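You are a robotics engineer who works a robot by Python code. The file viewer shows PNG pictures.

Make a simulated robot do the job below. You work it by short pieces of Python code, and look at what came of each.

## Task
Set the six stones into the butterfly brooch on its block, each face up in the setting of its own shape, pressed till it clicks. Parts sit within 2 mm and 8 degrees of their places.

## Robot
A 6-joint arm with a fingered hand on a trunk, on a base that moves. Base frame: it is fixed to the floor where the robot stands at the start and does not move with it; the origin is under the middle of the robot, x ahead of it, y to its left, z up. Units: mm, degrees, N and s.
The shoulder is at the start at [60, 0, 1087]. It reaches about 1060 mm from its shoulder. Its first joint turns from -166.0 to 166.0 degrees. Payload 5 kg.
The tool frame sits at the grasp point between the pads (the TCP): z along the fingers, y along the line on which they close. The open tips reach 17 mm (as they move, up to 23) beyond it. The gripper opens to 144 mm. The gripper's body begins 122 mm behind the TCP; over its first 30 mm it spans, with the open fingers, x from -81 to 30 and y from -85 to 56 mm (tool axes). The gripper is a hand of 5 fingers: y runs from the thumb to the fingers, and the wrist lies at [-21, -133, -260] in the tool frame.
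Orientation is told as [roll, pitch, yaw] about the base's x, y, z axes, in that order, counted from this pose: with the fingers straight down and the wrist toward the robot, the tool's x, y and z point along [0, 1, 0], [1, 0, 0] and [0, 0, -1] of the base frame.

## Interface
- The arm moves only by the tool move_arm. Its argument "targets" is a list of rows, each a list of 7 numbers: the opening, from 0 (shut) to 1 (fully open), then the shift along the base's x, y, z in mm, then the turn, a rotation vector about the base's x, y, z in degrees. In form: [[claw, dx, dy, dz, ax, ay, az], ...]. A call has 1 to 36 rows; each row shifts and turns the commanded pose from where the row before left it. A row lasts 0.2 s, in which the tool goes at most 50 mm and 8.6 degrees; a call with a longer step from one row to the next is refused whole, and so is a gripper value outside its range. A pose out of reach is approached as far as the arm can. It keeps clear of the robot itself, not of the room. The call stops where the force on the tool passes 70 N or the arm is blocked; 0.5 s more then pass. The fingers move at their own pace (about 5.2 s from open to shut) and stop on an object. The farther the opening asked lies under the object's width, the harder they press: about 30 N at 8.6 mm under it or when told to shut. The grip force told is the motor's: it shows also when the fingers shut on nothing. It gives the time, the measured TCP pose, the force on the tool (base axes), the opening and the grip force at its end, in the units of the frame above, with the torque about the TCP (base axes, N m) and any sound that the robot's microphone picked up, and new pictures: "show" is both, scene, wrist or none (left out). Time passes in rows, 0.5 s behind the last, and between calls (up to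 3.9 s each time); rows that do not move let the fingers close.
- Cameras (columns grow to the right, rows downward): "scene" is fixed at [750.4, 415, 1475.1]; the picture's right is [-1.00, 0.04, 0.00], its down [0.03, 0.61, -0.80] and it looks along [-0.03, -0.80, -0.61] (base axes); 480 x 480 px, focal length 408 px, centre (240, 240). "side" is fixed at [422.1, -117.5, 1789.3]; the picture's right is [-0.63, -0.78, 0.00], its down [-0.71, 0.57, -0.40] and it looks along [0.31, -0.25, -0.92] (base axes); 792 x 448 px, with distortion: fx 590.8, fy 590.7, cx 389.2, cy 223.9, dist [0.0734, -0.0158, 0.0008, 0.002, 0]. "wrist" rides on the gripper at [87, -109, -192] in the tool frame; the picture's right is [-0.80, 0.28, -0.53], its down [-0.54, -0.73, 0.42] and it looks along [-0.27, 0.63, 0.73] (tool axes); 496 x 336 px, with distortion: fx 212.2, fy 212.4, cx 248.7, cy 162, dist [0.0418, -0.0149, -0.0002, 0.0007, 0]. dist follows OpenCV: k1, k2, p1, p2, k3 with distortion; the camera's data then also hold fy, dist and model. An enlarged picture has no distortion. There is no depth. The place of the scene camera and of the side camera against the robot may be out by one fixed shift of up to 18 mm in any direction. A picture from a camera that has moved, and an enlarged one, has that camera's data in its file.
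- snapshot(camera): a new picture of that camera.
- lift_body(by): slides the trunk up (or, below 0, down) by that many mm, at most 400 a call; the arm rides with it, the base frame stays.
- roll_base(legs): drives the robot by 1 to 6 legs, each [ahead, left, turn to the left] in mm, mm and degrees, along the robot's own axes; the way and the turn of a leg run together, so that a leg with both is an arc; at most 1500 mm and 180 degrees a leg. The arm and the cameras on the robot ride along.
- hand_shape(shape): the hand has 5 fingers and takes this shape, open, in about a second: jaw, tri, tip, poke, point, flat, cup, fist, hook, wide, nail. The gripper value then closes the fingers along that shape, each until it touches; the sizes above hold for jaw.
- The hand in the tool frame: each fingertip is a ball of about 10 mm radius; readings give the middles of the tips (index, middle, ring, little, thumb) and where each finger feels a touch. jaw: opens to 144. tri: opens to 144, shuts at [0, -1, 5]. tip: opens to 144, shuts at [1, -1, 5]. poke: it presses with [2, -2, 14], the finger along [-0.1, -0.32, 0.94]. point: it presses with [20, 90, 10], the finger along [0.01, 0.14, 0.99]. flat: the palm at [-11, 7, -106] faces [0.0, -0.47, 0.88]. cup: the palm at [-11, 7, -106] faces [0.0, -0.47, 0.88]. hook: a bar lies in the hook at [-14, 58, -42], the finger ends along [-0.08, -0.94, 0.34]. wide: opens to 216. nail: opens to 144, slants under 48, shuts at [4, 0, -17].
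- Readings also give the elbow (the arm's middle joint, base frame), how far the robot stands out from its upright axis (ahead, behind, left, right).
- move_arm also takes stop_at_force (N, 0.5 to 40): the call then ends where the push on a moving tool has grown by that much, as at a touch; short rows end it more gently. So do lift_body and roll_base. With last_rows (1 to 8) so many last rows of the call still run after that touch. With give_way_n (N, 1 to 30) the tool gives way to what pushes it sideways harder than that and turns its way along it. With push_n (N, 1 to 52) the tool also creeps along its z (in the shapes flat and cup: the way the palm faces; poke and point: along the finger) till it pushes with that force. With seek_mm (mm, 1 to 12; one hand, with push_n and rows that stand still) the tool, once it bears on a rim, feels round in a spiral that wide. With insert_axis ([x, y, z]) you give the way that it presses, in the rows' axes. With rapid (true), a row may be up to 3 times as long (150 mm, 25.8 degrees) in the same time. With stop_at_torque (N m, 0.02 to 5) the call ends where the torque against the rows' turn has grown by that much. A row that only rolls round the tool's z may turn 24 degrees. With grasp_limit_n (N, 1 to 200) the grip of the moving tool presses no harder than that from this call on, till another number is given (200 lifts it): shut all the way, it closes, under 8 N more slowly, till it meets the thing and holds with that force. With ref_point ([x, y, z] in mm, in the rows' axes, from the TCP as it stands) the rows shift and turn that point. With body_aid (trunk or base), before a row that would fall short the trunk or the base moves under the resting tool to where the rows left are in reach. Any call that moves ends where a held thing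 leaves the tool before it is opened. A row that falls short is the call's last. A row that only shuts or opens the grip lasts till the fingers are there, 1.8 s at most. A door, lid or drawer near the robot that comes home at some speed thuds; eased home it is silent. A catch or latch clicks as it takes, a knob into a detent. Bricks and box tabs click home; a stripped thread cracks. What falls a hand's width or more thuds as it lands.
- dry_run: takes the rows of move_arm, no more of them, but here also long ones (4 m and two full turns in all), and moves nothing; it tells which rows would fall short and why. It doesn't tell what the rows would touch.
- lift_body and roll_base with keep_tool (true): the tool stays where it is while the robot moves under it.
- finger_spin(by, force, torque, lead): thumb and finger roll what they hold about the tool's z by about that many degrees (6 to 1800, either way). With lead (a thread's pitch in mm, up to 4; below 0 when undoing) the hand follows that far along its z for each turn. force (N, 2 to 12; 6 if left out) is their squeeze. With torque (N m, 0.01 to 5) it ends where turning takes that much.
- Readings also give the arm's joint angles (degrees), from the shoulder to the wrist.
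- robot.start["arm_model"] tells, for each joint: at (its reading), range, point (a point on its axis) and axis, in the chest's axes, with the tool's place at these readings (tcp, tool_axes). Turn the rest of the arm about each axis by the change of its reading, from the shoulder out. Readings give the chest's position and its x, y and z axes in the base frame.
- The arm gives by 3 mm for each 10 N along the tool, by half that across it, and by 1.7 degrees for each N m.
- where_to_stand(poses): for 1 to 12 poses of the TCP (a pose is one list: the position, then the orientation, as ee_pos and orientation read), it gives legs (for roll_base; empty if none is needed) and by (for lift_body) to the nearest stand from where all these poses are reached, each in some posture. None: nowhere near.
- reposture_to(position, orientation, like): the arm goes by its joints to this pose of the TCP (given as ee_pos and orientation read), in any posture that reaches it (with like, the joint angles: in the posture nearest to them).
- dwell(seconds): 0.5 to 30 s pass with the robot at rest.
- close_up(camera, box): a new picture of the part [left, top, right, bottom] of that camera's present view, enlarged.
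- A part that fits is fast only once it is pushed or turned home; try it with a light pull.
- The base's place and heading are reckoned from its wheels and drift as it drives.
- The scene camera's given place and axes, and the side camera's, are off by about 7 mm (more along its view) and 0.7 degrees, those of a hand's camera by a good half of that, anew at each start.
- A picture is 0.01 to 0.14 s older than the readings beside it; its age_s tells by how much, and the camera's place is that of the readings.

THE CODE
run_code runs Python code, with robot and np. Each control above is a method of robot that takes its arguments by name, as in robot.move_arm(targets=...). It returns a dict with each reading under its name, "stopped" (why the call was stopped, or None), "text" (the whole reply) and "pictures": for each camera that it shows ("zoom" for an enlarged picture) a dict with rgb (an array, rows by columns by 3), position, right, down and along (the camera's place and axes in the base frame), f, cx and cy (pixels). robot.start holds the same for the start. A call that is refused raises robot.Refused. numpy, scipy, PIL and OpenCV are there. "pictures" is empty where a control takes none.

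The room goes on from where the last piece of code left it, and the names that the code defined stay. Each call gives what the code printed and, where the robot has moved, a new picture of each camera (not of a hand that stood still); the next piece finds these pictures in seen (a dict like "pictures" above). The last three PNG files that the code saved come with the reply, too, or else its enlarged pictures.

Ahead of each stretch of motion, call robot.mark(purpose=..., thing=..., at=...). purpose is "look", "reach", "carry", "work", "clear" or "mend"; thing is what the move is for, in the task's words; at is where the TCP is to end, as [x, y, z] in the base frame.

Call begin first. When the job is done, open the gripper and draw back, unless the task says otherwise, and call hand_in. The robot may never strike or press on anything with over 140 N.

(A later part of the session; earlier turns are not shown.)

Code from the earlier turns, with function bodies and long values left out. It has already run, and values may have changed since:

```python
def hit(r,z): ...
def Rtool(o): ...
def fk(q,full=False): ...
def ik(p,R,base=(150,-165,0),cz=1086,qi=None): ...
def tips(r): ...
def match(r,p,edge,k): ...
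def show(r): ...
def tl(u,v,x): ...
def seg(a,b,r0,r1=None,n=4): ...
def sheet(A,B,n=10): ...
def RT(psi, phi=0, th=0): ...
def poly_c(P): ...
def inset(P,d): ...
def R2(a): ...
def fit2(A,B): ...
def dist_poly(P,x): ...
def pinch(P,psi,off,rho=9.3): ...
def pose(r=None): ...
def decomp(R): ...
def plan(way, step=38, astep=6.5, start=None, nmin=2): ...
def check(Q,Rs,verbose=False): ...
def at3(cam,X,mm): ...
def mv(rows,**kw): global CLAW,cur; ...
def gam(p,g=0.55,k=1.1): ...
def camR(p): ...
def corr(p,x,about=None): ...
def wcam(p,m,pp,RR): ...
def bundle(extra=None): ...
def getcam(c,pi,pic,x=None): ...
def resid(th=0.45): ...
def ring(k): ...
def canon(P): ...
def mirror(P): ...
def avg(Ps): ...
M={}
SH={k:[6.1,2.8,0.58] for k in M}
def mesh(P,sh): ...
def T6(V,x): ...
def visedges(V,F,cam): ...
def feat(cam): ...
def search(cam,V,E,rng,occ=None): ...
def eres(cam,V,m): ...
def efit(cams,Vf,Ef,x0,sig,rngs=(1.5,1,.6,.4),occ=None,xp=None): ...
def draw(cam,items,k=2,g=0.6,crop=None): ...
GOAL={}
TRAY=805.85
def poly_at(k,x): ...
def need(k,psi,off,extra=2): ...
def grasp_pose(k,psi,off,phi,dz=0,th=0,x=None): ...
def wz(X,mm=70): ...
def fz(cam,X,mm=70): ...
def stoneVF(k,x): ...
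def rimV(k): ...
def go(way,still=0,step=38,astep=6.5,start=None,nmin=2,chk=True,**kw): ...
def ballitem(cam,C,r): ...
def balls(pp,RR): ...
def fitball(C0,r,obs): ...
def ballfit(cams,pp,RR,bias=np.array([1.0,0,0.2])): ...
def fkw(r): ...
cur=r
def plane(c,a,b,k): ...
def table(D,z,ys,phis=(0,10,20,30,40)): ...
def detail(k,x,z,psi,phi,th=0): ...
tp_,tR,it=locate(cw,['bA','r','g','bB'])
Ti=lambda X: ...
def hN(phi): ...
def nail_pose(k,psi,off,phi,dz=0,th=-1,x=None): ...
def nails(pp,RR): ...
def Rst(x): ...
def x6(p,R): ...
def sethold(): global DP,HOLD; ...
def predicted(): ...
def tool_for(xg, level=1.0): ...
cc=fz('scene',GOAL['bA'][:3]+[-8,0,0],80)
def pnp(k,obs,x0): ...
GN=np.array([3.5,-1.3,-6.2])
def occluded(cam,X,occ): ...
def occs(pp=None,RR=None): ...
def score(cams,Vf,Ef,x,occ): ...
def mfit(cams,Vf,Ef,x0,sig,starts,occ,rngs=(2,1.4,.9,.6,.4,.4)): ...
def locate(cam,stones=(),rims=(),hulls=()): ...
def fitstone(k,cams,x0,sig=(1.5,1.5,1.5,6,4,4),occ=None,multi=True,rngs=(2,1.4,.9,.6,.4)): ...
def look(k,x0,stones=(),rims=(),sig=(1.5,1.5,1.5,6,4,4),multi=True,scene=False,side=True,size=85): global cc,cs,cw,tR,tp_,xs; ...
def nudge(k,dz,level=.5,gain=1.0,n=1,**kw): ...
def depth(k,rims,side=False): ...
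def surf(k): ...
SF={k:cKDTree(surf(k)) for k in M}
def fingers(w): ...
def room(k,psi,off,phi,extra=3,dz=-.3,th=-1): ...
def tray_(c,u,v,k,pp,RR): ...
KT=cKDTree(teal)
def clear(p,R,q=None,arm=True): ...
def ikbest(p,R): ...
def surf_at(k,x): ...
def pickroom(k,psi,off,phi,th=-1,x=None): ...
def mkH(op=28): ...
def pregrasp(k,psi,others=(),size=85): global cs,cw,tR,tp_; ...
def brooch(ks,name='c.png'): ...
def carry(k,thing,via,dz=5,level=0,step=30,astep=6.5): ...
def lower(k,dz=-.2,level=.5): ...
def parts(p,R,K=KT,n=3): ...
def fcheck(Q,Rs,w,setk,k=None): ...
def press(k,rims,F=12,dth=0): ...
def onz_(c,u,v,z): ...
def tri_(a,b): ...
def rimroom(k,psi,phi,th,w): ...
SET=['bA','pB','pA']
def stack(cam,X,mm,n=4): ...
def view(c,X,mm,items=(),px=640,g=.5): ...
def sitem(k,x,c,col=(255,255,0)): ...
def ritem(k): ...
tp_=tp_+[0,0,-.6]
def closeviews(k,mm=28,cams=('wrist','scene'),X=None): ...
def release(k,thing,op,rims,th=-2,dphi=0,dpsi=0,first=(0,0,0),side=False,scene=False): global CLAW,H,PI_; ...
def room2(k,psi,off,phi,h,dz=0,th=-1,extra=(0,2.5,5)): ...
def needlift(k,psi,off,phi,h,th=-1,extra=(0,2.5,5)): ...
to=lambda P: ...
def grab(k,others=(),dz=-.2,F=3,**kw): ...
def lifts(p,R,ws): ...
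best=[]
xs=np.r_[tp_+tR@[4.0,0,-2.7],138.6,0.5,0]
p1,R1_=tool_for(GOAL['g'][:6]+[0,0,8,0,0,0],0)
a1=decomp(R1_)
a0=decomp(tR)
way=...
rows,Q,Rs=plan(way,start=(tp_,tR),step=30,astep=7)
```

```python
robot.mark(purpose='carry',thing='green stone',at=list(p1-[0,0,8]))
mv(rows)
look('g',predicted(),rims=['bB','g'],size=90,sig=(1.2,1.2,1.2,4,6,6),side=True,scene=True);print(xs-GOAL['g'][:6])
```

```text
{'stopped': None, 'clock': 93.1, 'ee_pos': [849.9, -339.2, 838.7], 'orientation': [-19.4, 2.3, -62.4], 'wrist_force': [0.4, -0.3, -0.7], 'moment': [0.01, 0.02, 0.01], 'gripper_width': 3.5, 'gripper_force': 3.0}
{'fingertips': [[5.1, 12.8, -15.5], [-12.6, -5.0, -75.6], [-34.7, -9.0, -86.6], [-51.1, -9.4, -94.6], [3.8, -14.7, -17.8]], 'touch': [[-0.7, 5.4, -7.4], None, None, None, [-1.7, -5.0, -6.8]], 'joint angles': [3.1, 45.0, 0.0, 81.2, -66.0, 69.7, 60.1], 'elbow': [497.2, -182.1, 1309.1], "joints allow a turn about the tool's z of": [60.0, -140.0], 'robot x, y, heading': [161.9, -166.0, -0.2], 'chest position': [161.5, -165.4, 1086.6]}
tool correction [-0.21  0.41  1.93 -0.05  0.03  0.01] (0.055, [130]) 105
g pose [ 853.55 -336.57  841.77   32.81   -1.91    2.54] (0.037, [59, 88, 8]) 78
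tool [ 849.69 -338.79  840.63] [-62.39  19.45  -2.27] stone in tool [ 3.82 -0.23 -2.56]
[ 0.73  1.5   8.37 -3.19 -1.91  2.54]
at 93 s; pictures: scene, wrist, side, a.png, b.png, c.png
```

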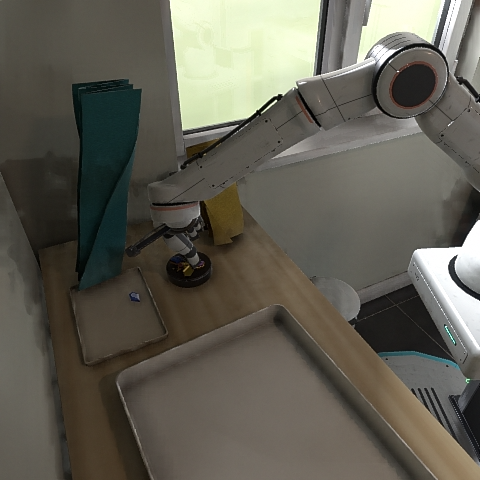

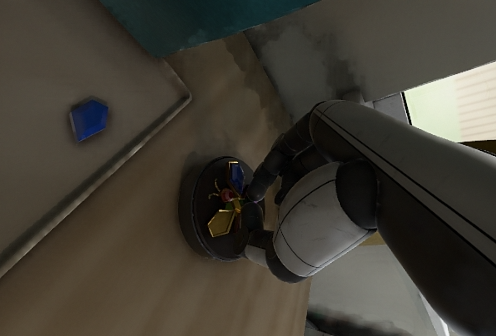

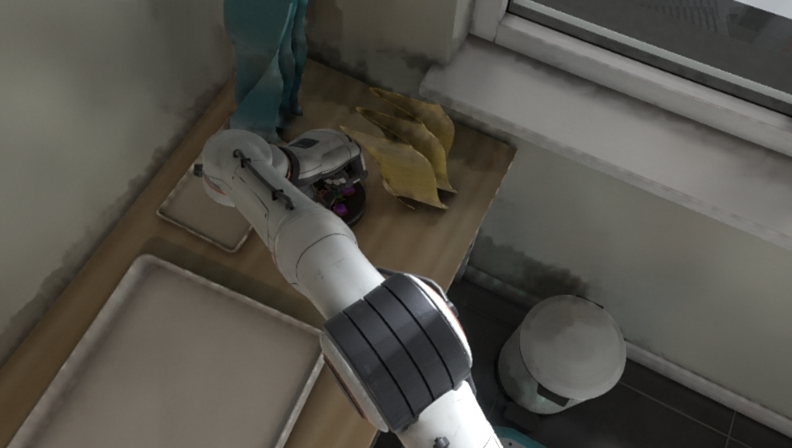

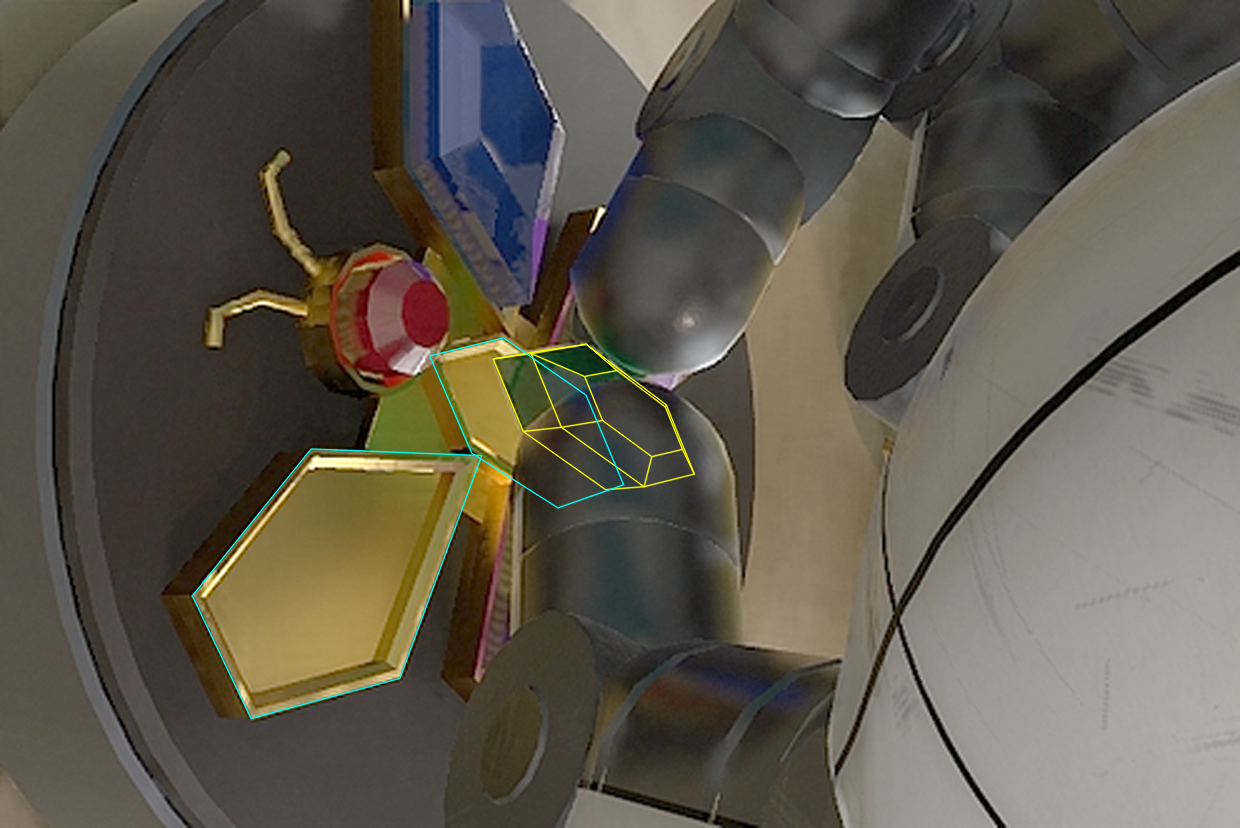

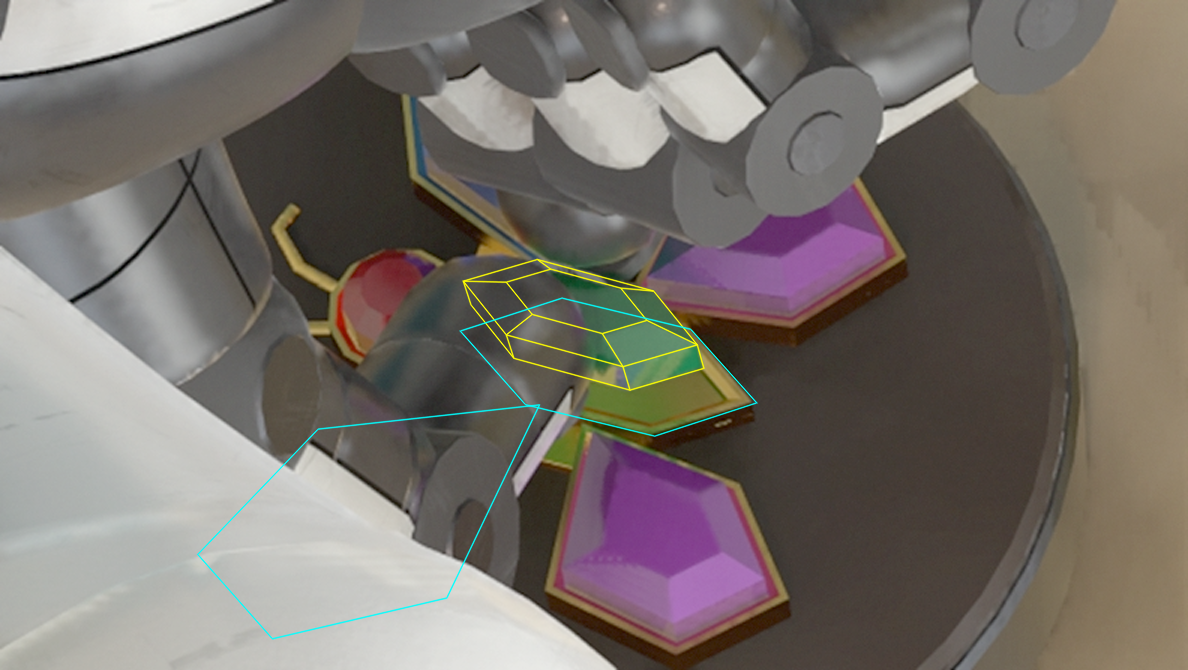

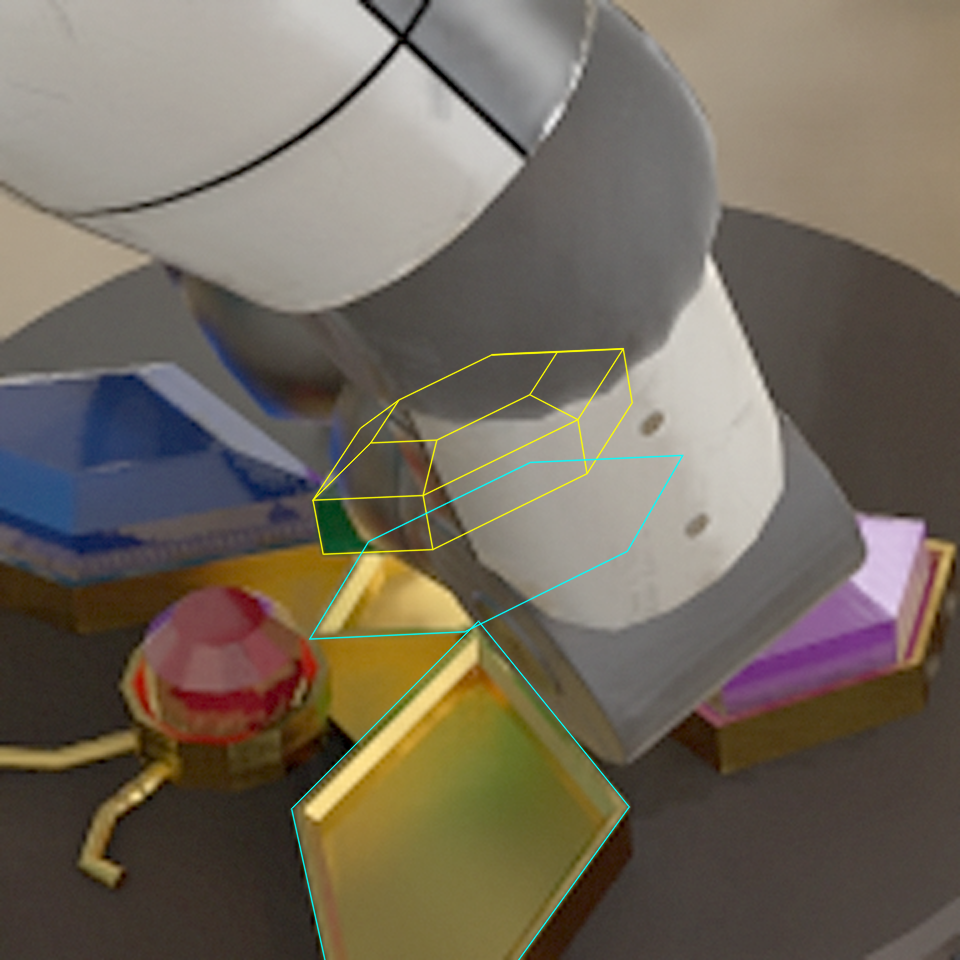

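```python
p1,R1_=tool_for(GOAL['g'][:6]+[0,0,.8,0,0,0],.9);print(decomp(R1_),clear(p1,R1_,np.array(cur['joint angles'])),lifts(p1,R1_,(12,15,18)))
lower('g',dz=.8,level=.9)
look('g',GOAL['g'][:6]+[0,0,.8,0,0,0],rims=['bB','g'],size=80,sig=(1,1,1,3,3,3),side=True,scene=True);print(xs-GOAL['g'][:6])
closeviews('g',44,cams=('wrist','side'),X=GOAL['g'][:3]+[0,0,3])
```

```text
[-59.08  16.62  -2.74] ({'y': np.float64(16.061275578343484), 't': np.float64(59.775838513390596), 'w': np.float64(183.13405910559413), 'b': np.float64(174.66096260838663), 'e': np.float64(4.0676470811473573e-13)}, array([  4.15,  42.75,   0.  ,  85.86, -64.7 ,  61.97,  62.81])) {'bA': [-1.2, -1.4, -1.4], 'pB': [-0.6, -0.8, -1.0], 'pA': [1.6, 1.8, 1.8], 'r': [-1.8, -1.8, -1.8]}
lower [-0.55 -1.67 -7.79] [ 1.8  -2.23  3.19]
{'stopped': None, 'clock': 94.0, 'ee_pos': [849.2, -342.3, 831.3], 'orientation': [-16.8, 2.8, -59.2], 'wrist_force': [-0.1, 1.0, -0.1], 'moment': [0.01, 0.0, -0.02], 'gripper_width': 3.5, 'gripper_force': 3.1}
{'fingertips': [[5.1, 12.8, -15.5], [-12.6, -5.0, -75.6], [-34.7, -9.0, -86.6], [-51.1, -9.4, -94.6], [3.8, -14.7, -17.8]], 'touch': [[-1.3, 4.8, -7.5], None, None, None, [-1.8, -5.5, -6.6]], 'joint angles': [4.0, 42.8, 0.0, 85.7, -64.8, 62.2, 62.8], 'elbow': [489.5, -183.2, 1320.1], "joints allow a turn about the tool's z of": [70.0, -140.0], 'robot x, y, heading': [161.9, -166.0, -0.2], 'chest position': [161.6, -165.5, 1086.6]}
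tool correction [-0.2   1.74  1.53 -0.07  0.03  0.06] (0.053, [122]) 92
g pose [ 852.79 -338.1   834.32   36.51   -0.14   -0.17] (0.05, [57, 80, 13]) 72
tool [ 849.   -340.56  832.83] [-59.15  16.86  -2.75] stone in tool [ 3.89 -0.24 -2.72]
[-0.03 -0.03  0.92  0.51 -0.14 -0.17]
at 94 s; pictures: scene, wrist, side, c.png, a.png, b.png
```

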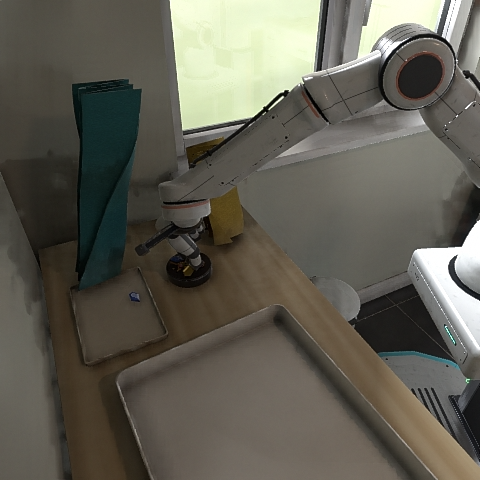

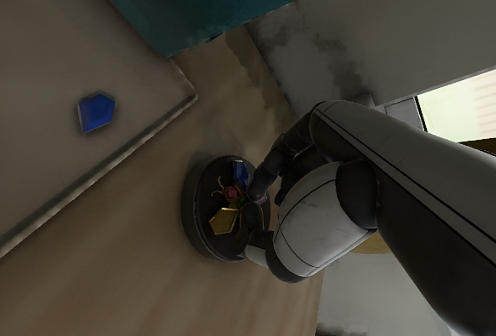

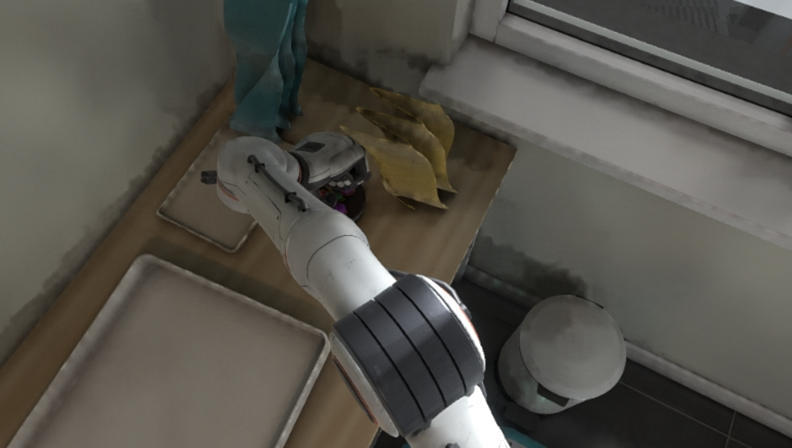

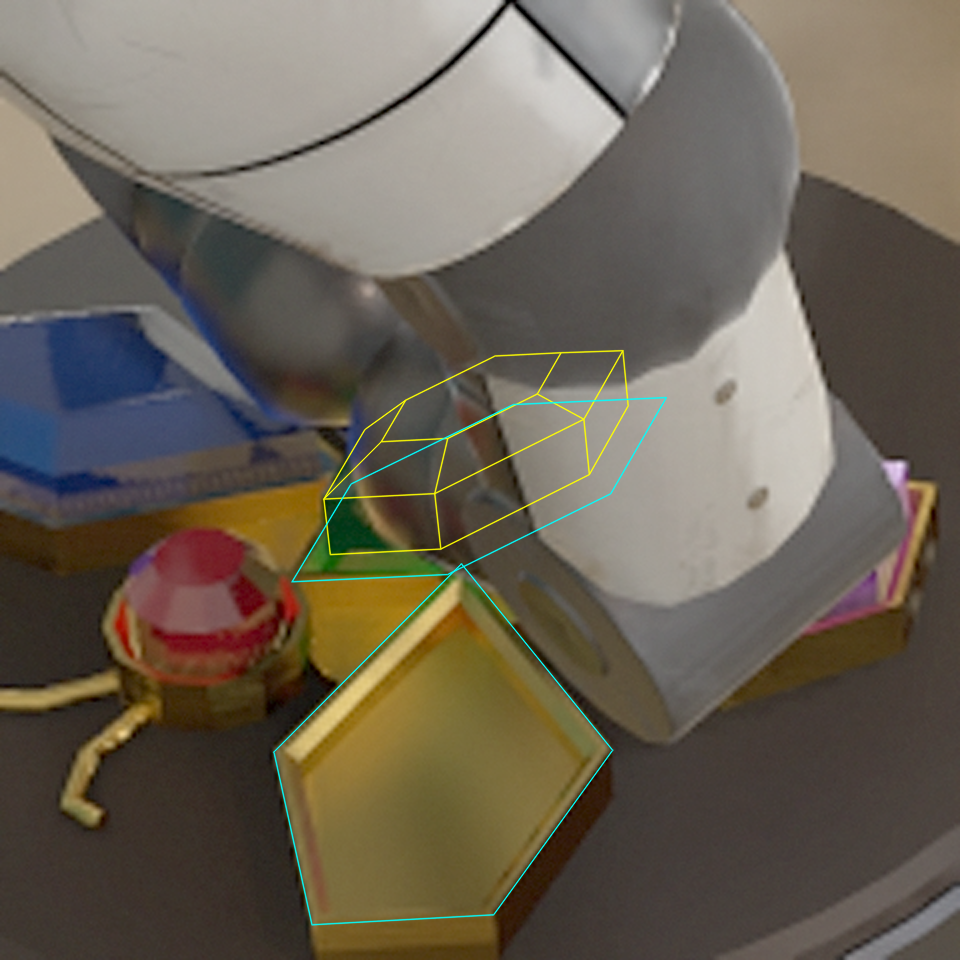

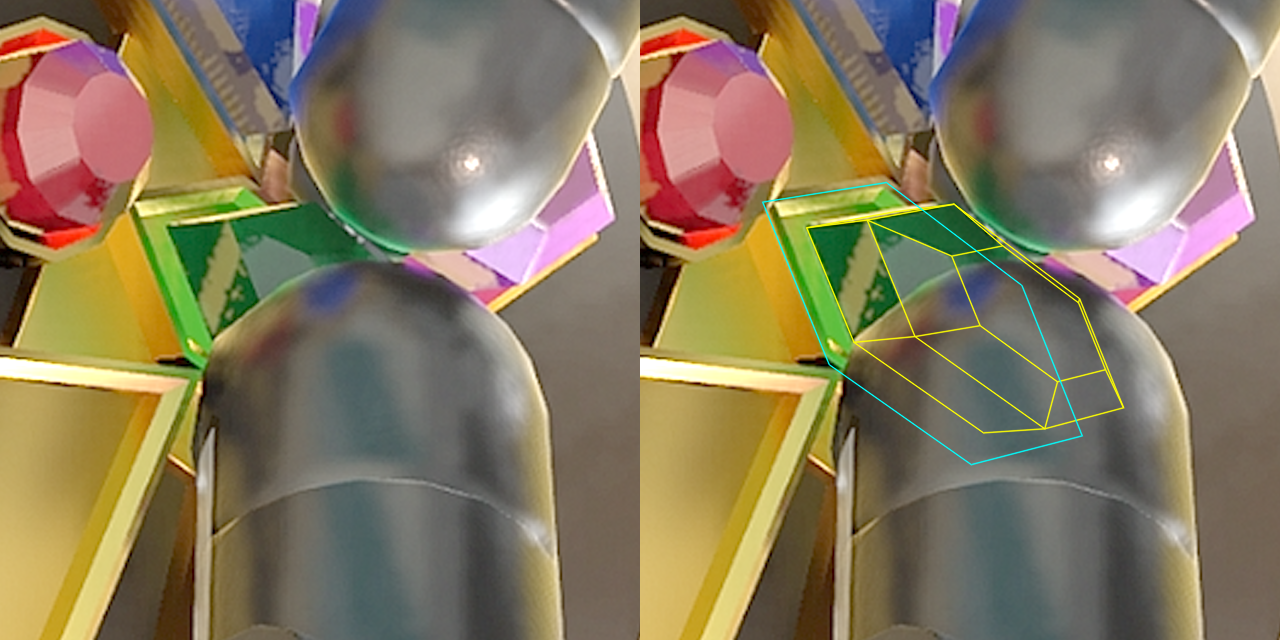

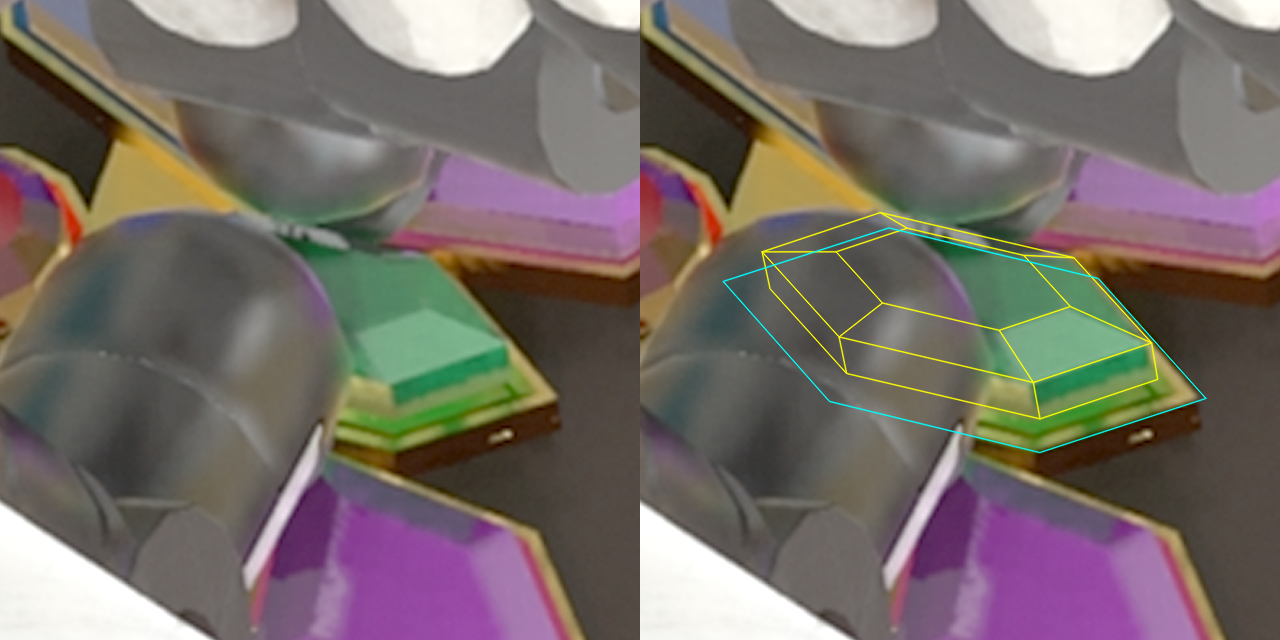

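```python
release('g','green stone',.06,['bB','g'],th=-3,dphi=4,dpsi=2,first=(0,0,-.2),side=True)
closeviews('g',44,cams=('wrist','side'),X=GOAL['g'][:3]+[0,0,3])
```

```text
{'y': 14.9, 't': 57.4, 'w': 181.7, 'b': 165.7, 'e': 0.0} 3 rows
{'stopped': None, 'clock': 95.9, 'ee_pos': [840.0, -336.9, 842.0], 'orientation': [-20.8, 3.1, -57.3], 'wrist_force': [0.3, -0.2, 0.7], 'moment': [0.0, 0.0, 0.03], 'gripper_width': 8.0, 'gripper_force': 0.0}
{'fingertips': [[3.7, 15.1, -14.3], [-12.8, -5.2, -67.8], [-35.0, -9.9, -79.9], [-52.1, -11.9, -88.3], [3.2, -16.5, -17.4]], 'joint angles': [2.8, 42.3, 0.0, 85.5, -66.4, 66.0, 58.4], 'elbow': [485.3, -178.1, 1320.5], "joints allow a turn about the tool's z of": [70.0, -140.0], 'robot x, y, heading': [161.9, -166.0, -0.2], 'chest position': [161.5, -165.4, 1086.6]}
tool correction [-0.55  1.01  1.07 -0.05  0.02 -0.02] (0.054, [141]) 107
g pose [ 852.86 -338.13  832.44   35.08   -0.93    1.03] (0.037, [139, 95]) 121
tool [ 839.45 -335.89  843.07] [-57.32  20.84  -3.07] stone in tool [13.02  9.68  5.88]
rel [ 0.04 -0.06 -0.96 -0.92 -0.93  1.03] nail [ 0.03  0.04 10.47]
at 96 s; pictures: scene, wrist, side, a.png, b.png
```

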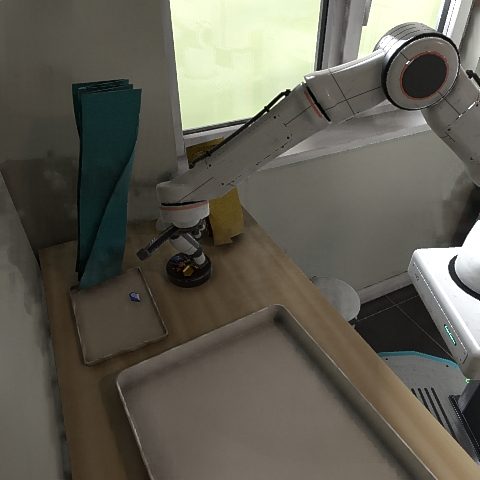

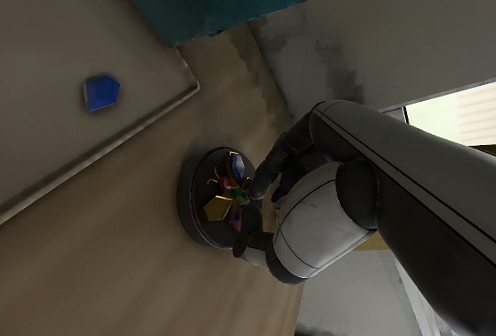

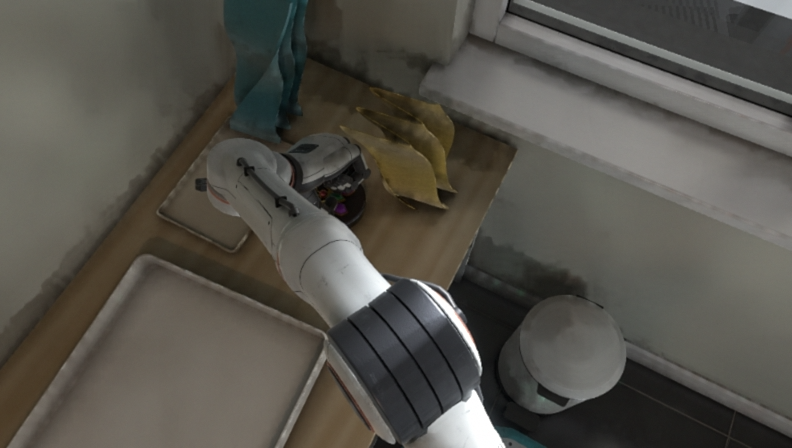

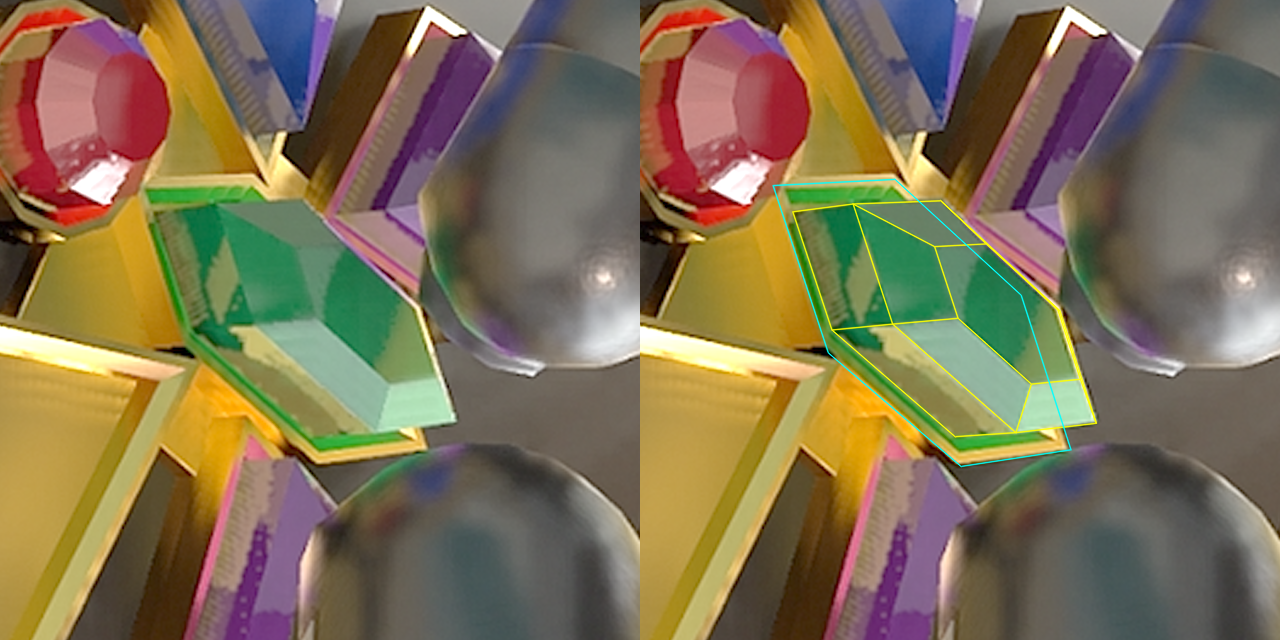

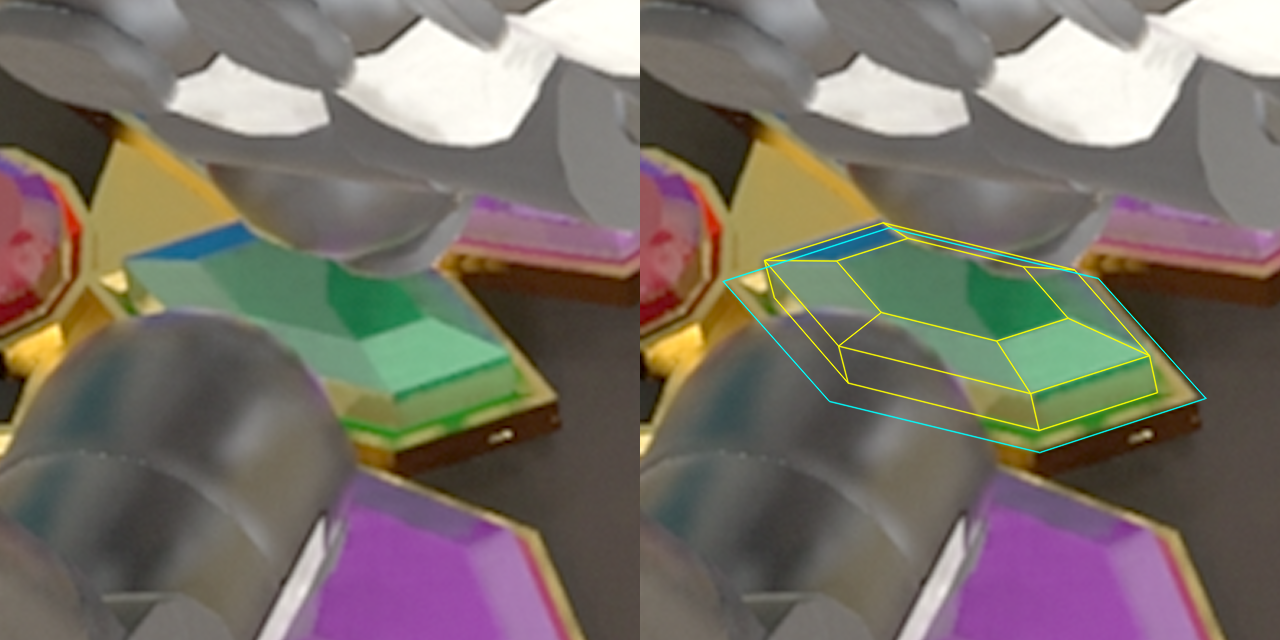

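```python
press('g',['bB','g'],F=12)
closeviews('g',44,cams=('wrist','side'),X=GOAL['g'][:3]+[0,0,3])
```

```text
{'stopped': "stopped in row 9: the force on the tool changed by as much as was asked; the commanded pose now lies on the row's line, as far along as the tool got", 'clock': 98.2, 'ee_pos': [840.0, -337.2, 837.3], 'orientation': [-20.5, 2.7, -57.5], 'wrist_force': [-0.8, -1.6, 4.6], 'moment': [0.01, -0.05, -0.02], 'gripper_width': 7.9, 'gripper_force': 0.2}
{'fingertips': [[4.9, 14.3, -15.9], [-13.8, -5.0, -66.7], [-35.0, -9.9, -79.9], [-52.1, -11.9, -88.3], [3.2, -16.5, -17.4]], 'touch': [[9.9, 8.0, -4.8], None, None, None, None], 'joint angles': [2.9, 42.7, 0.0, 85.7, -66.7, 65.4, 59.5], 'elbow': [486.2, -177.8, 1320.8], "joints allow a turn about the tool's z of": [70.0, -140.0], 'robot x, y, heading': [161.9, -166.0, -0.2], 'chest position': [161.2, -165.4, 1086.6], 'heard': 'snap', 'stopped in row 9': "the force on the tool changed by as much as was asked; the commanded pose now lies on the row's line, as far along as the tool got"}
HEARD snap
tool correction [-0.37  0.52  1.1  -0.02  0.01  0.02] (0.047, [123]) 95
g pose [ 852.83 -338.07  831.36   33.01   -1.76    1.22] (0.057, [139]) 57
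tool [ 839.63 -336.68  838.4 ] [-57.48  20.52  -2.69] stone in tool [12.05  8.59  2.58]
rel [ 0.01 -0.   -2.04 -2.98 -1.76  1.22]
at 98 s; pictures: scene, wrist, side, a.png, b.png
```

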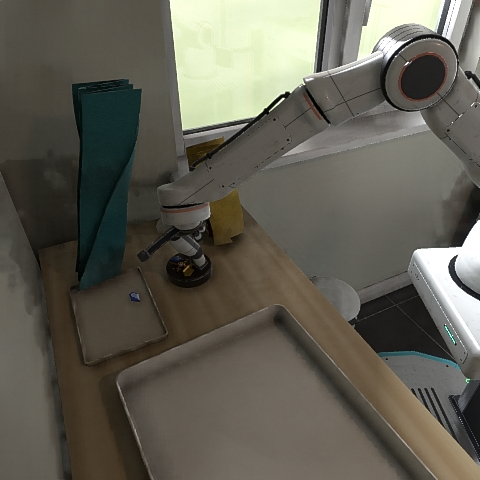

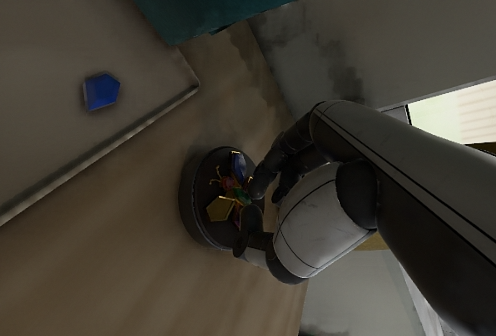

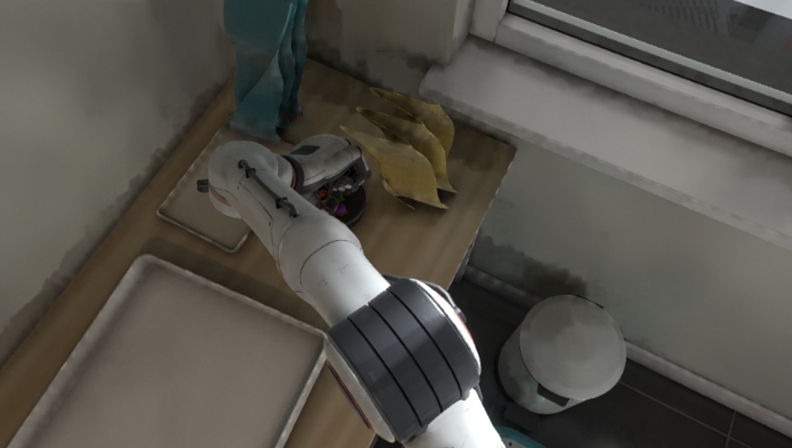

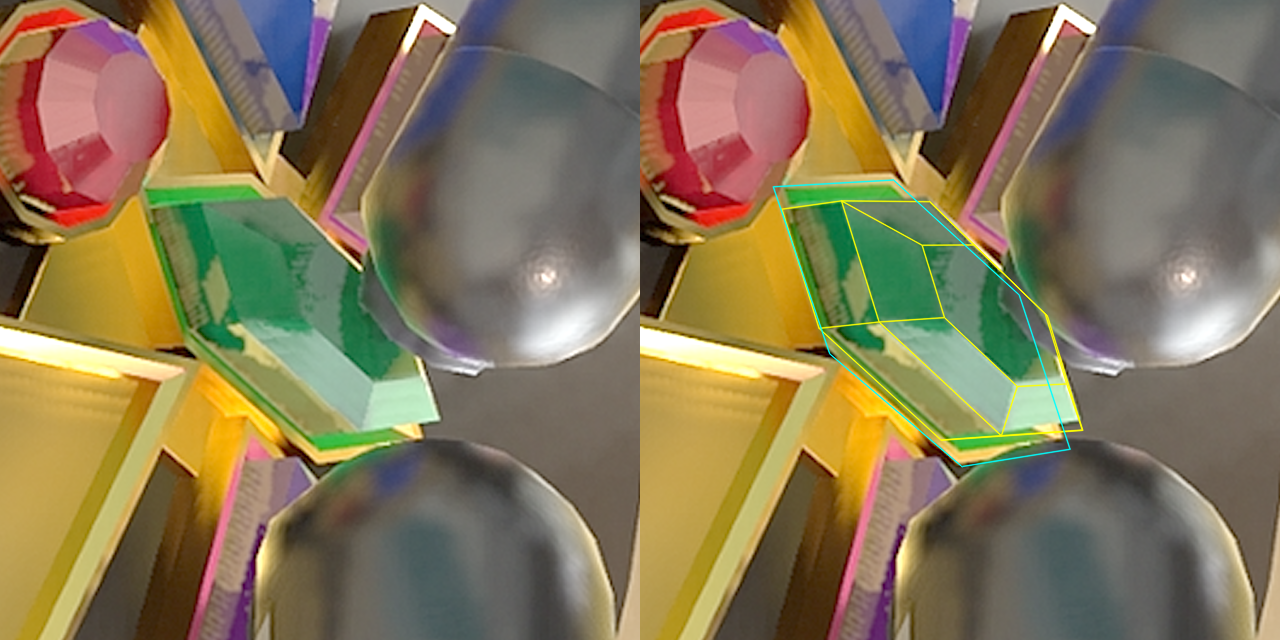

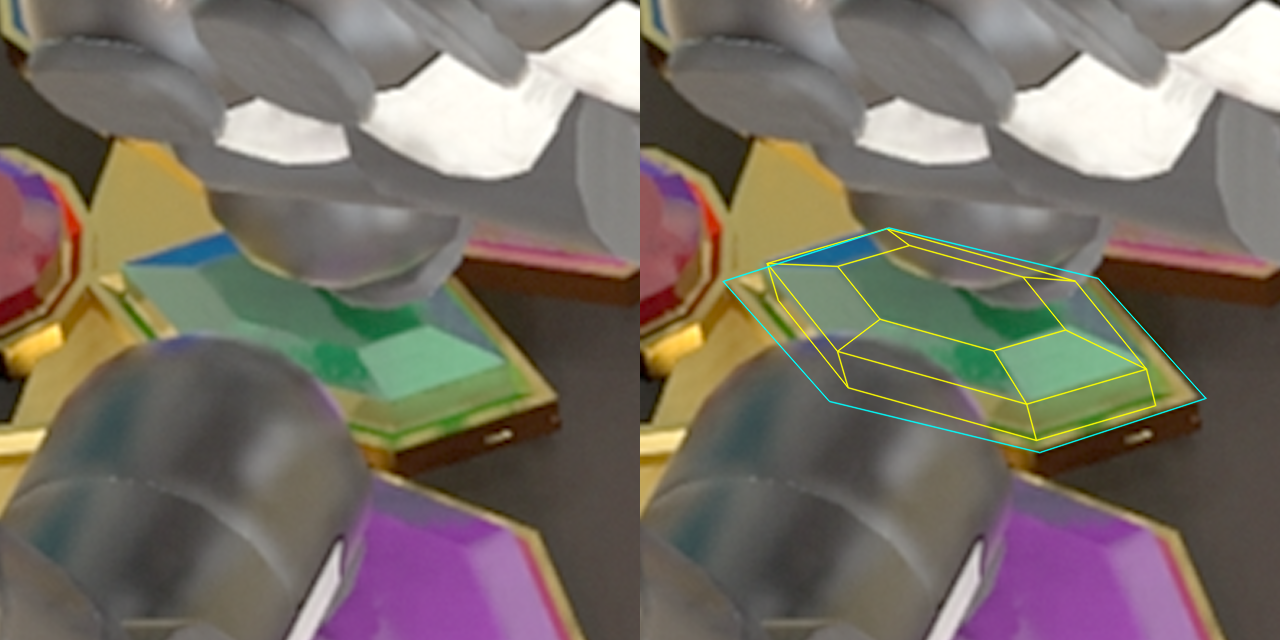

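```python
SET.append('g');LEFT=['bB'];H=mkH(20)
print([j['range'] for j in robot.start['arm_model']['joints']] if 'joints' in robot.start['arm_model'] else robot.start['arm_model'])
for psi in(-105,-115,-125):
    for phi in(-10,0,10):
        for th in(-1,-10): pickroom('bB',psi,0,phi,th)
print()
for psi in(5,10,15,20,28):
    for phi in(5,10,15,20,28): room2('bB',psi,1.5,phi,3.7,extra=(0,6))
```

```text
{'at': [76.57, -1.63, 0.0, 106.76, 14.72, 82.84, -112.45], 'range': [[-164.0, 164.0], [-84.0, 118.0], [0.0, 0.0], [2.0, 147.0], [-164.0, 164.0], [-164.0, 164.0], [-172.0, 172.0]], 'point': [[60.0, 0.5, -171.4], [60.0, 0.7, 0.2], [59.3, 3.6, 106.3], [66.8, -27.4, 355.0], [98.6, -160.6, 358.5], [161.1, -422.6, 285.9], [203.2, -422.7, 230.0]], 'axis': [[0.0, -0.0006, -1.0], [0.9727, 0.2322, -0.0001], [0.0, 0.0, 0.0], [0.9727, 0.2322, -0.0001], [0.2242, -0.9391, -0.2605], [0.9401, -0.3309, 0.0821], [0.6016, -0.0007, -0.7988]], 'slides': [False, False, False, False, False, False, False], 'tcp': [294.4, -401.5, 25.6], 'tool_axes': [[0.0003, 1.0, -0.0006], [1.0, -0.0003, -0.0003], [-0.0003, -0.0006, -1.0]]}
pick bB -105 0 -10 dev 21 {} {'y': 147, 't': 29, 'w': 52, 'b': 136, 'e': 0} [ -4.  66.   0.  50. -64.  87. 102.]
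pick bB -105 0 -10 dev 21 {} {'y': 135, 't': 25, 'w': 74, 'b': 154, 'e': 0} [ -1.  61.   0.  56. -53.  78. 102.]
pick bB -105 0 0 dev 21 {} {'y': 153, 't': 15, 'w': 24, 'b': 156, 'e': 0} [ -3.  82.   0.  18. -71. 113.  74.]
pick bB -105 0 0 dev 21 {} {'y': 138, 't': 6, 'w': 45, 'b': 164, 'e': 0} [ -0.  73.   0.  33. -57.  99.  80.]
pick bB -105 0 10 dev 21 {} {'y': 158, 't': 1, 'w': -2, 'b': 164, 'e': 30} [ -2.  85.   0.  12. -74. 122.  61.]
pick bB -105 0 10 dev 21 {} {'y': 127, 't': -8, 'w': 17, 'b': 166, 'e': 21} [  1.  84.   0.  12. -65. 119.  60.]
pick bB -115 0 -10 dev 14 {} {'y': 155, 't': 37, 'w': 44, 'b': 134, 'e': 0} [ -4.  73.   0.  36. -67. 101.  99.]
pick bB -115 0 -10 dev 14 {} {'y': 142, 't': 34, 'w': 71, 'b': 149, 'e': 0} [ -2.  66.   0.  47. -55.  88. 105.]
pick bB -115 0 0 dev 14 {} {'y': 158, 't': 20, 'w': 20, 'b': 159, 'e': 15} [ -3.  85.   0.  12. -73. 121.  76.]
pick bB -115 0 0 dev 14 {} {'y': 135, 't': 15, 'w': 45, 'b': 165, 'e': 2} [ -0.  84.   0.  12. -64. 117.  76.]
pick bB -115 0 10 dev 14 {} {'y': 150, 't': 4, 'w': -2, 'b': 170, 'e': 44} [ -2.  85.   0.  12. -74. 126.  66.]
pick bB -115 0 10 dev 14 {} {'y': 122, 't': -3, 'w': 21, 'b': 172, 'e': 31} [  1.  84.   0.  12. -64. 123.  66.]
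pick bB -125 0 -10 dev 6 {} {'y': 161, 't': 44, 'w': 40, 'b': 134, 'e': 6} [ -4.  86.   0.  12. -75. 121.  91.]
pick bB -125 0 -10 dev 6 {} {'y': 147, 't': 43, 'w': 70, 'b': 144, 'e': 0} [ -2.  72.   0.  36. -58. 100. 106.]
pick bB -125 0 0 dev 6 {} {'y': 159, 't': 25, 'w': 21, 'b': 155, 'e': 31} [ -2.  85.   0.  12. -73. 126.  81.]
pick bB -125 0 0 dev 6 {} {'y': 132, 't': 24, 'w': 50, 'b': 159, 'e': 13} [  0.  84.   0.  12. -64. 121.  83.]
pick bB -125 0 10 dev 6 {} {'y': 141, 't': 8, 'w': 4, 'b': 165, 'e': 57} [ -1.  85.   0.  12. -73. 131.  72.]
pick bB -125 0 10 dev 6 {} {'y': 114, 't': 6, 'w': 30, 'b': 170, 'e': 39} [  2.  84.   0.  12. -63. 126.  73.]

bB 5 1.5 5 dev 18 com 0.3 {} y12 t68 [ 45.  14. -72.]
bB 5 1.5 10 dev 18 com 0.3 {} y25 t69 [ 33.   8. -59.]
bB 5 1.5 15 dev 18 com 0.3 {} y37 t71 [-24.   4.  -0.]
bB 5 1.5 20 dev 18 com 0.3 {} y50 t74 [-88.   7.  60.]
bB 5 1.5 28 dev 18 com 0.3 {} y69 t79 [-108.   17.   73.]
bB 10 1.5 5 dev 8 com 1.0 {} y9 t66 [ 49.  18. -83.]
bB 10 1.5 10 dev 8 com 1.0 {} y21 t68 [ 48.  11. -80.]
bB 10 1.5 15 dev 8 com 1.0 {} y33 t71 [ 40.   5. -70.]
bB 10 1.5 20 dev 8 com 1.0 {} y46 t76 [-92.   3.  62.]
bB 10 1.5 28 dev 8 com 1.0 {} y67 t80 [-120.   13.   82.]
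bB 15 1.5 5 dev 4 com 1.8 {'pB': [2.2, 1.6]} y5 t65 [ 50.  22. -91.]
bB 15 1.5 10 dev 4 com 1.8 {'pB': [2.5, 1.9]} y17 t68 [ 53.  15. -92.]
bB 15 1.5 15 dev 4 com 1.8 {} y30 t72 [ 59.   9. -96.]
bB 15 1.5 20 dev 4 com 1.8 {} y43 t74 [  92.    2. -128.]
bB 15 1.5 28 dev 4 com 1.8 {} y64 t80 [-140.   10.   99.]
bB 20 1.5 5 dev 10 com 2.5 {'pB': [1.2, 0.4]} y-4 t63 [ 50.  26. -97.]
bB 20 1.5 10 dev 10 com 2.5 {'pB': [1.5, 0.9]} y12 t68 [  55.   20. -100.]
bB 20 1.5 15 dev 10 com 2.5 {'pB': [1.8, 1.4]} y25 t70 [  63.   13. -107.]
bB 20 1.5 20 dev 10 com 2.5 {'pB': [2.2, 1.9]} y39 t73 [  85.    7. -127.]
bB 20 1.5 28 dev 10 com 2.5 {} y60 t81 [-164.    7.  120.]
bB 28 1.5 5 dev 21 com 2.5 {'pB': [0.2, -0.4]} y-22 t60 [  47.   34. -105.]
bB 28 1.5 10 dev 21 com 2.5 {'pB': [0.4, -0.2]} y0 t63 [  53.   27. -110.]
bB 28 1.5 15 dev 21 com 2.5 {'pB': [0.6, -0.2]} y18 t66 [  62.   20. -117.]
bB 28 1.5 20 dev 21 com 2.5 {'pB': [0.8, 0.1]} y32 t71 [  77.   15. -131.]
bB 28 1.5 28 dev 21 com 2.5 {'pB': [1.3, 0.7]} y54 t81 [-42. -10.  -2.]
at 98 s; pictures: none, as the robot has not moved
```

```python
H=mkH(24)
for pos in([977.7,-251.4],[978,-257],[972,-245],[965,-230]):
    print(pos)
    for psi in(-100,-90,-80,-70,-60,-45):
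        out=[]
        for phi in(6,10,14):
            R=RT(psi,phi,-1);p=np.array([*pos,TRAY+3.3])-R@GN;q=ikbest(p,R);d,q=clear(p,R,q)
            out.append((phi,round(d['t']),round(d['w']),round(d['e']),int(q[3])))
        print('  ',psi,out,parts(p,R,n=1))
print(KT.data.min(0),KT.data.max(0))
for z in(820,860,900,940,980,1020,1060,1100,1150):
    P=KT.data[abs(KT.data[:,2]-z)<10];i=np.linalg.norm(P[:,:2]-[977,-251],axis=1).argmin();print(z,P[i].round(0),P[P[:,1].argmax()].round(0))
```

```text
[977.7, -251.4]
   -100 [(6, 4, 10, 10, 11), (10, 0, -1, 22, 11), (14, -5, -11, 35, 11)] [(-5, [13.0, 34.0, -117.0], [1014.0, -307.0, 914.0])]
   -90 [(6, 1, 17, 0, 28), (10, -2, 6, 7, 11), (14, -4, -6, 20, 11)] [(-4, [12.0, 49.0, -89.0], [1013.0, -310.0, 890.0])]
   -80 [(6, -2, 30, 0, 44), (10, -3, 17, 0, 32), (14, -4, 5, 4, 11)] [(-4, [10.0, 58.0, -71.0], [1015.0, -313.0, 874.0])]
   -70 [(6, -4, 46, 0, 54), (10, -5, 33, 0, 46), (14, -5, 21, 0, 36)] [(-5, [7.0, 67.0, -52.0], [1019.0, -319.0, 850.0])]
   -60 [(6, -4, 66, 0, 62), (10, -4, 53, 0, 56), (14, -4, 41, 0, 49)] [(-4, [7.0, 67.0, -52.0], [1032.0, -310.0, 850.0])]
   -45 [(6, -1, 101, 0, 71), (10, -1, 89, 0, 67), (14, 1, 77, 0, 62)] [(1, [7.0, 67.0, -52.0], [1042.0, -301.0, 858.0])]
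[978, -257]
   -100 [(6, 0, 12, 10, 11), (10, -4, 1, 22, 11), (14, -10, -9, 35, 11)] [(-10, [13.0, 34.0, -117.0], [1014.0, -307.0, 914.0])]
   -90 [(6, -4, 20, 0, 28), (10, -7, 8, 7, 11), (14, -9, -4, 20, 11)] [(-9, [13.0, 34.0, -117.0], [1021.0, -302.0, 914.0])]
   -80 [(6, -7, 32, 0, 44), (10, -7, 19, 0, 32), (14, -8, 7, 4, 11)] [(-8, [12.0, 49.0, -89.0], [1017.0, -307.0, 890.0])]
   -70 [(6, -8, 48, 0, 54), (10, -9, 35, 0, 46), (14, -9, 23, 0, 36)] [(-9, [7.0, 67.0, -52.0], [1019.0, -319.0, 850.0])]
   -60 [(6, -8, 68, 0, 62), (10, -8, 55, 0, 56), (14, -9, 43, 0, 49)] [(-9, [7.0, 67.0, -52.0], [1027.0, -313.0, 850.0])]
   -45 [(6, -5, 103, 0, 70), (10, -5, 91, 0, 66), (14, -4, 79, 0, 62)] [(-4, [7.0, 67.0, -52.0], [1040.0, -304.0, 850.0])]
[972, -245]
   -100 [(6, 13, 12, 6, 11), (10, 9, 2, 19, 11), (14, 4, -9, 31, 11)] [(4, [13.0, 34.0, -117.0], [1014.0, -307.0, 914.0])]
   -90 [(6, 10, 20, 0, 33), (10, 7, 8, 3, 11), (14, 4, -3, 16, 11)] [(4, [12.0, 49.0, -89.0], [1009.0, -313.0, 890.0])]
   -80 [(6, 6, 32, 0, 46), (10, 5, 20, 0, 36), (14, 4, 8, 0, 15)] [(4, [10.0, 58.0, -71.0], [1015.0, -313.0, 874.0])]
   -70 [(6, 3, 48, 0, 56), (10, 3, 35, 0, 49), (14, 3, 23, 0, 40)] [(3, [7.0, 67.0, -52.0], [1016.0, -318.0, 858.0])]
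   -60 [(6, 3, 68, 0, 64), (10, 3, 55, 0, 58), (14, 3, 43, 0, 51)] [(3, [7.0, 67.0, -52.0], [1029.0, -309.0, 858.0])]
   -45 [(6, 7, 103, 0, 72), (10, 7, 91, 0, 68), (14, 8, 80, 0, 64)] [(8, [7.0, 67.0, -52.0], [1042.0, -301.0, 858.0])]
[965, -230]
   -100 [(6, 29, 13, 2, 11), (10, 25, 2, 14, 11), (14, 20, -9, 27, 11)] [(20, [13.0, 34.0, -117.0], [1017.0, -304.0, 914.0])]
   -90 [(6, 25, 20, 0, 37), (10, 23, 8, 0, 19), (14, 20, -3, 12, 11)] [(20, [12.0, 49.0, -89.0], [1013.0, -310.0, 890.0])]
   -80 [(6, 22, 32, 0, 49), (10, 21, 20, 0, 40), (14, 19, 8, 0, 26)] [(19, [10.0, 58.0, -71.0], [1015.0, -313.0, 874.0])]
   -70 [(6, 19, 49, 0, 58), (10, 19, 36, 0, 51), (14, 18, 23, 0, 43)] [(18, [7.0, 67.0, -52.0], [1020.0, -315.0, 858.0])]
   -60 [(6, 19, 68, 0, 66), (10, 19, 56, 0, 60), (14, 19, 43, 0, 54)] [(19, [7.0, 67.0, -52.0], [1029.0, -309.0, 858.0])]
   -45 [(6, 23, 103, 0, 74), (10, 23, 91, 0, 70), (14, 24, 80, 0, 66)] [(24, [7.0, 67.0, -52.0], [1046.0, -298.0, 858.0])]
[ 906.16 -412.82  810.  ] [1118.   -270.11 1250.  ]
820 [1027. -321.  826.] [1102. -271.  826.]
860 [1017. -314.  866.] [1090. -270.  858.]
900 [1016. -306.  906.] [1070. -272.  898.]
940 [1013. -304.  946.] [1049. -281.  938.]
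980 [1013. -307.  978.] [1029. -297.  978.]
1020 [1008. -310. 1018.] [1008. -310. 1018.]
1060 [ 981. -317. 1066.] [1051. -313. 1066.]
1100 [ 979. -316. 1098.] [1040. -310. 1106.]
1150 [ 986. -314. 1154.] [1028. -307. 1146.]
at 98 s; pictures: none, as the robot has not moved
```

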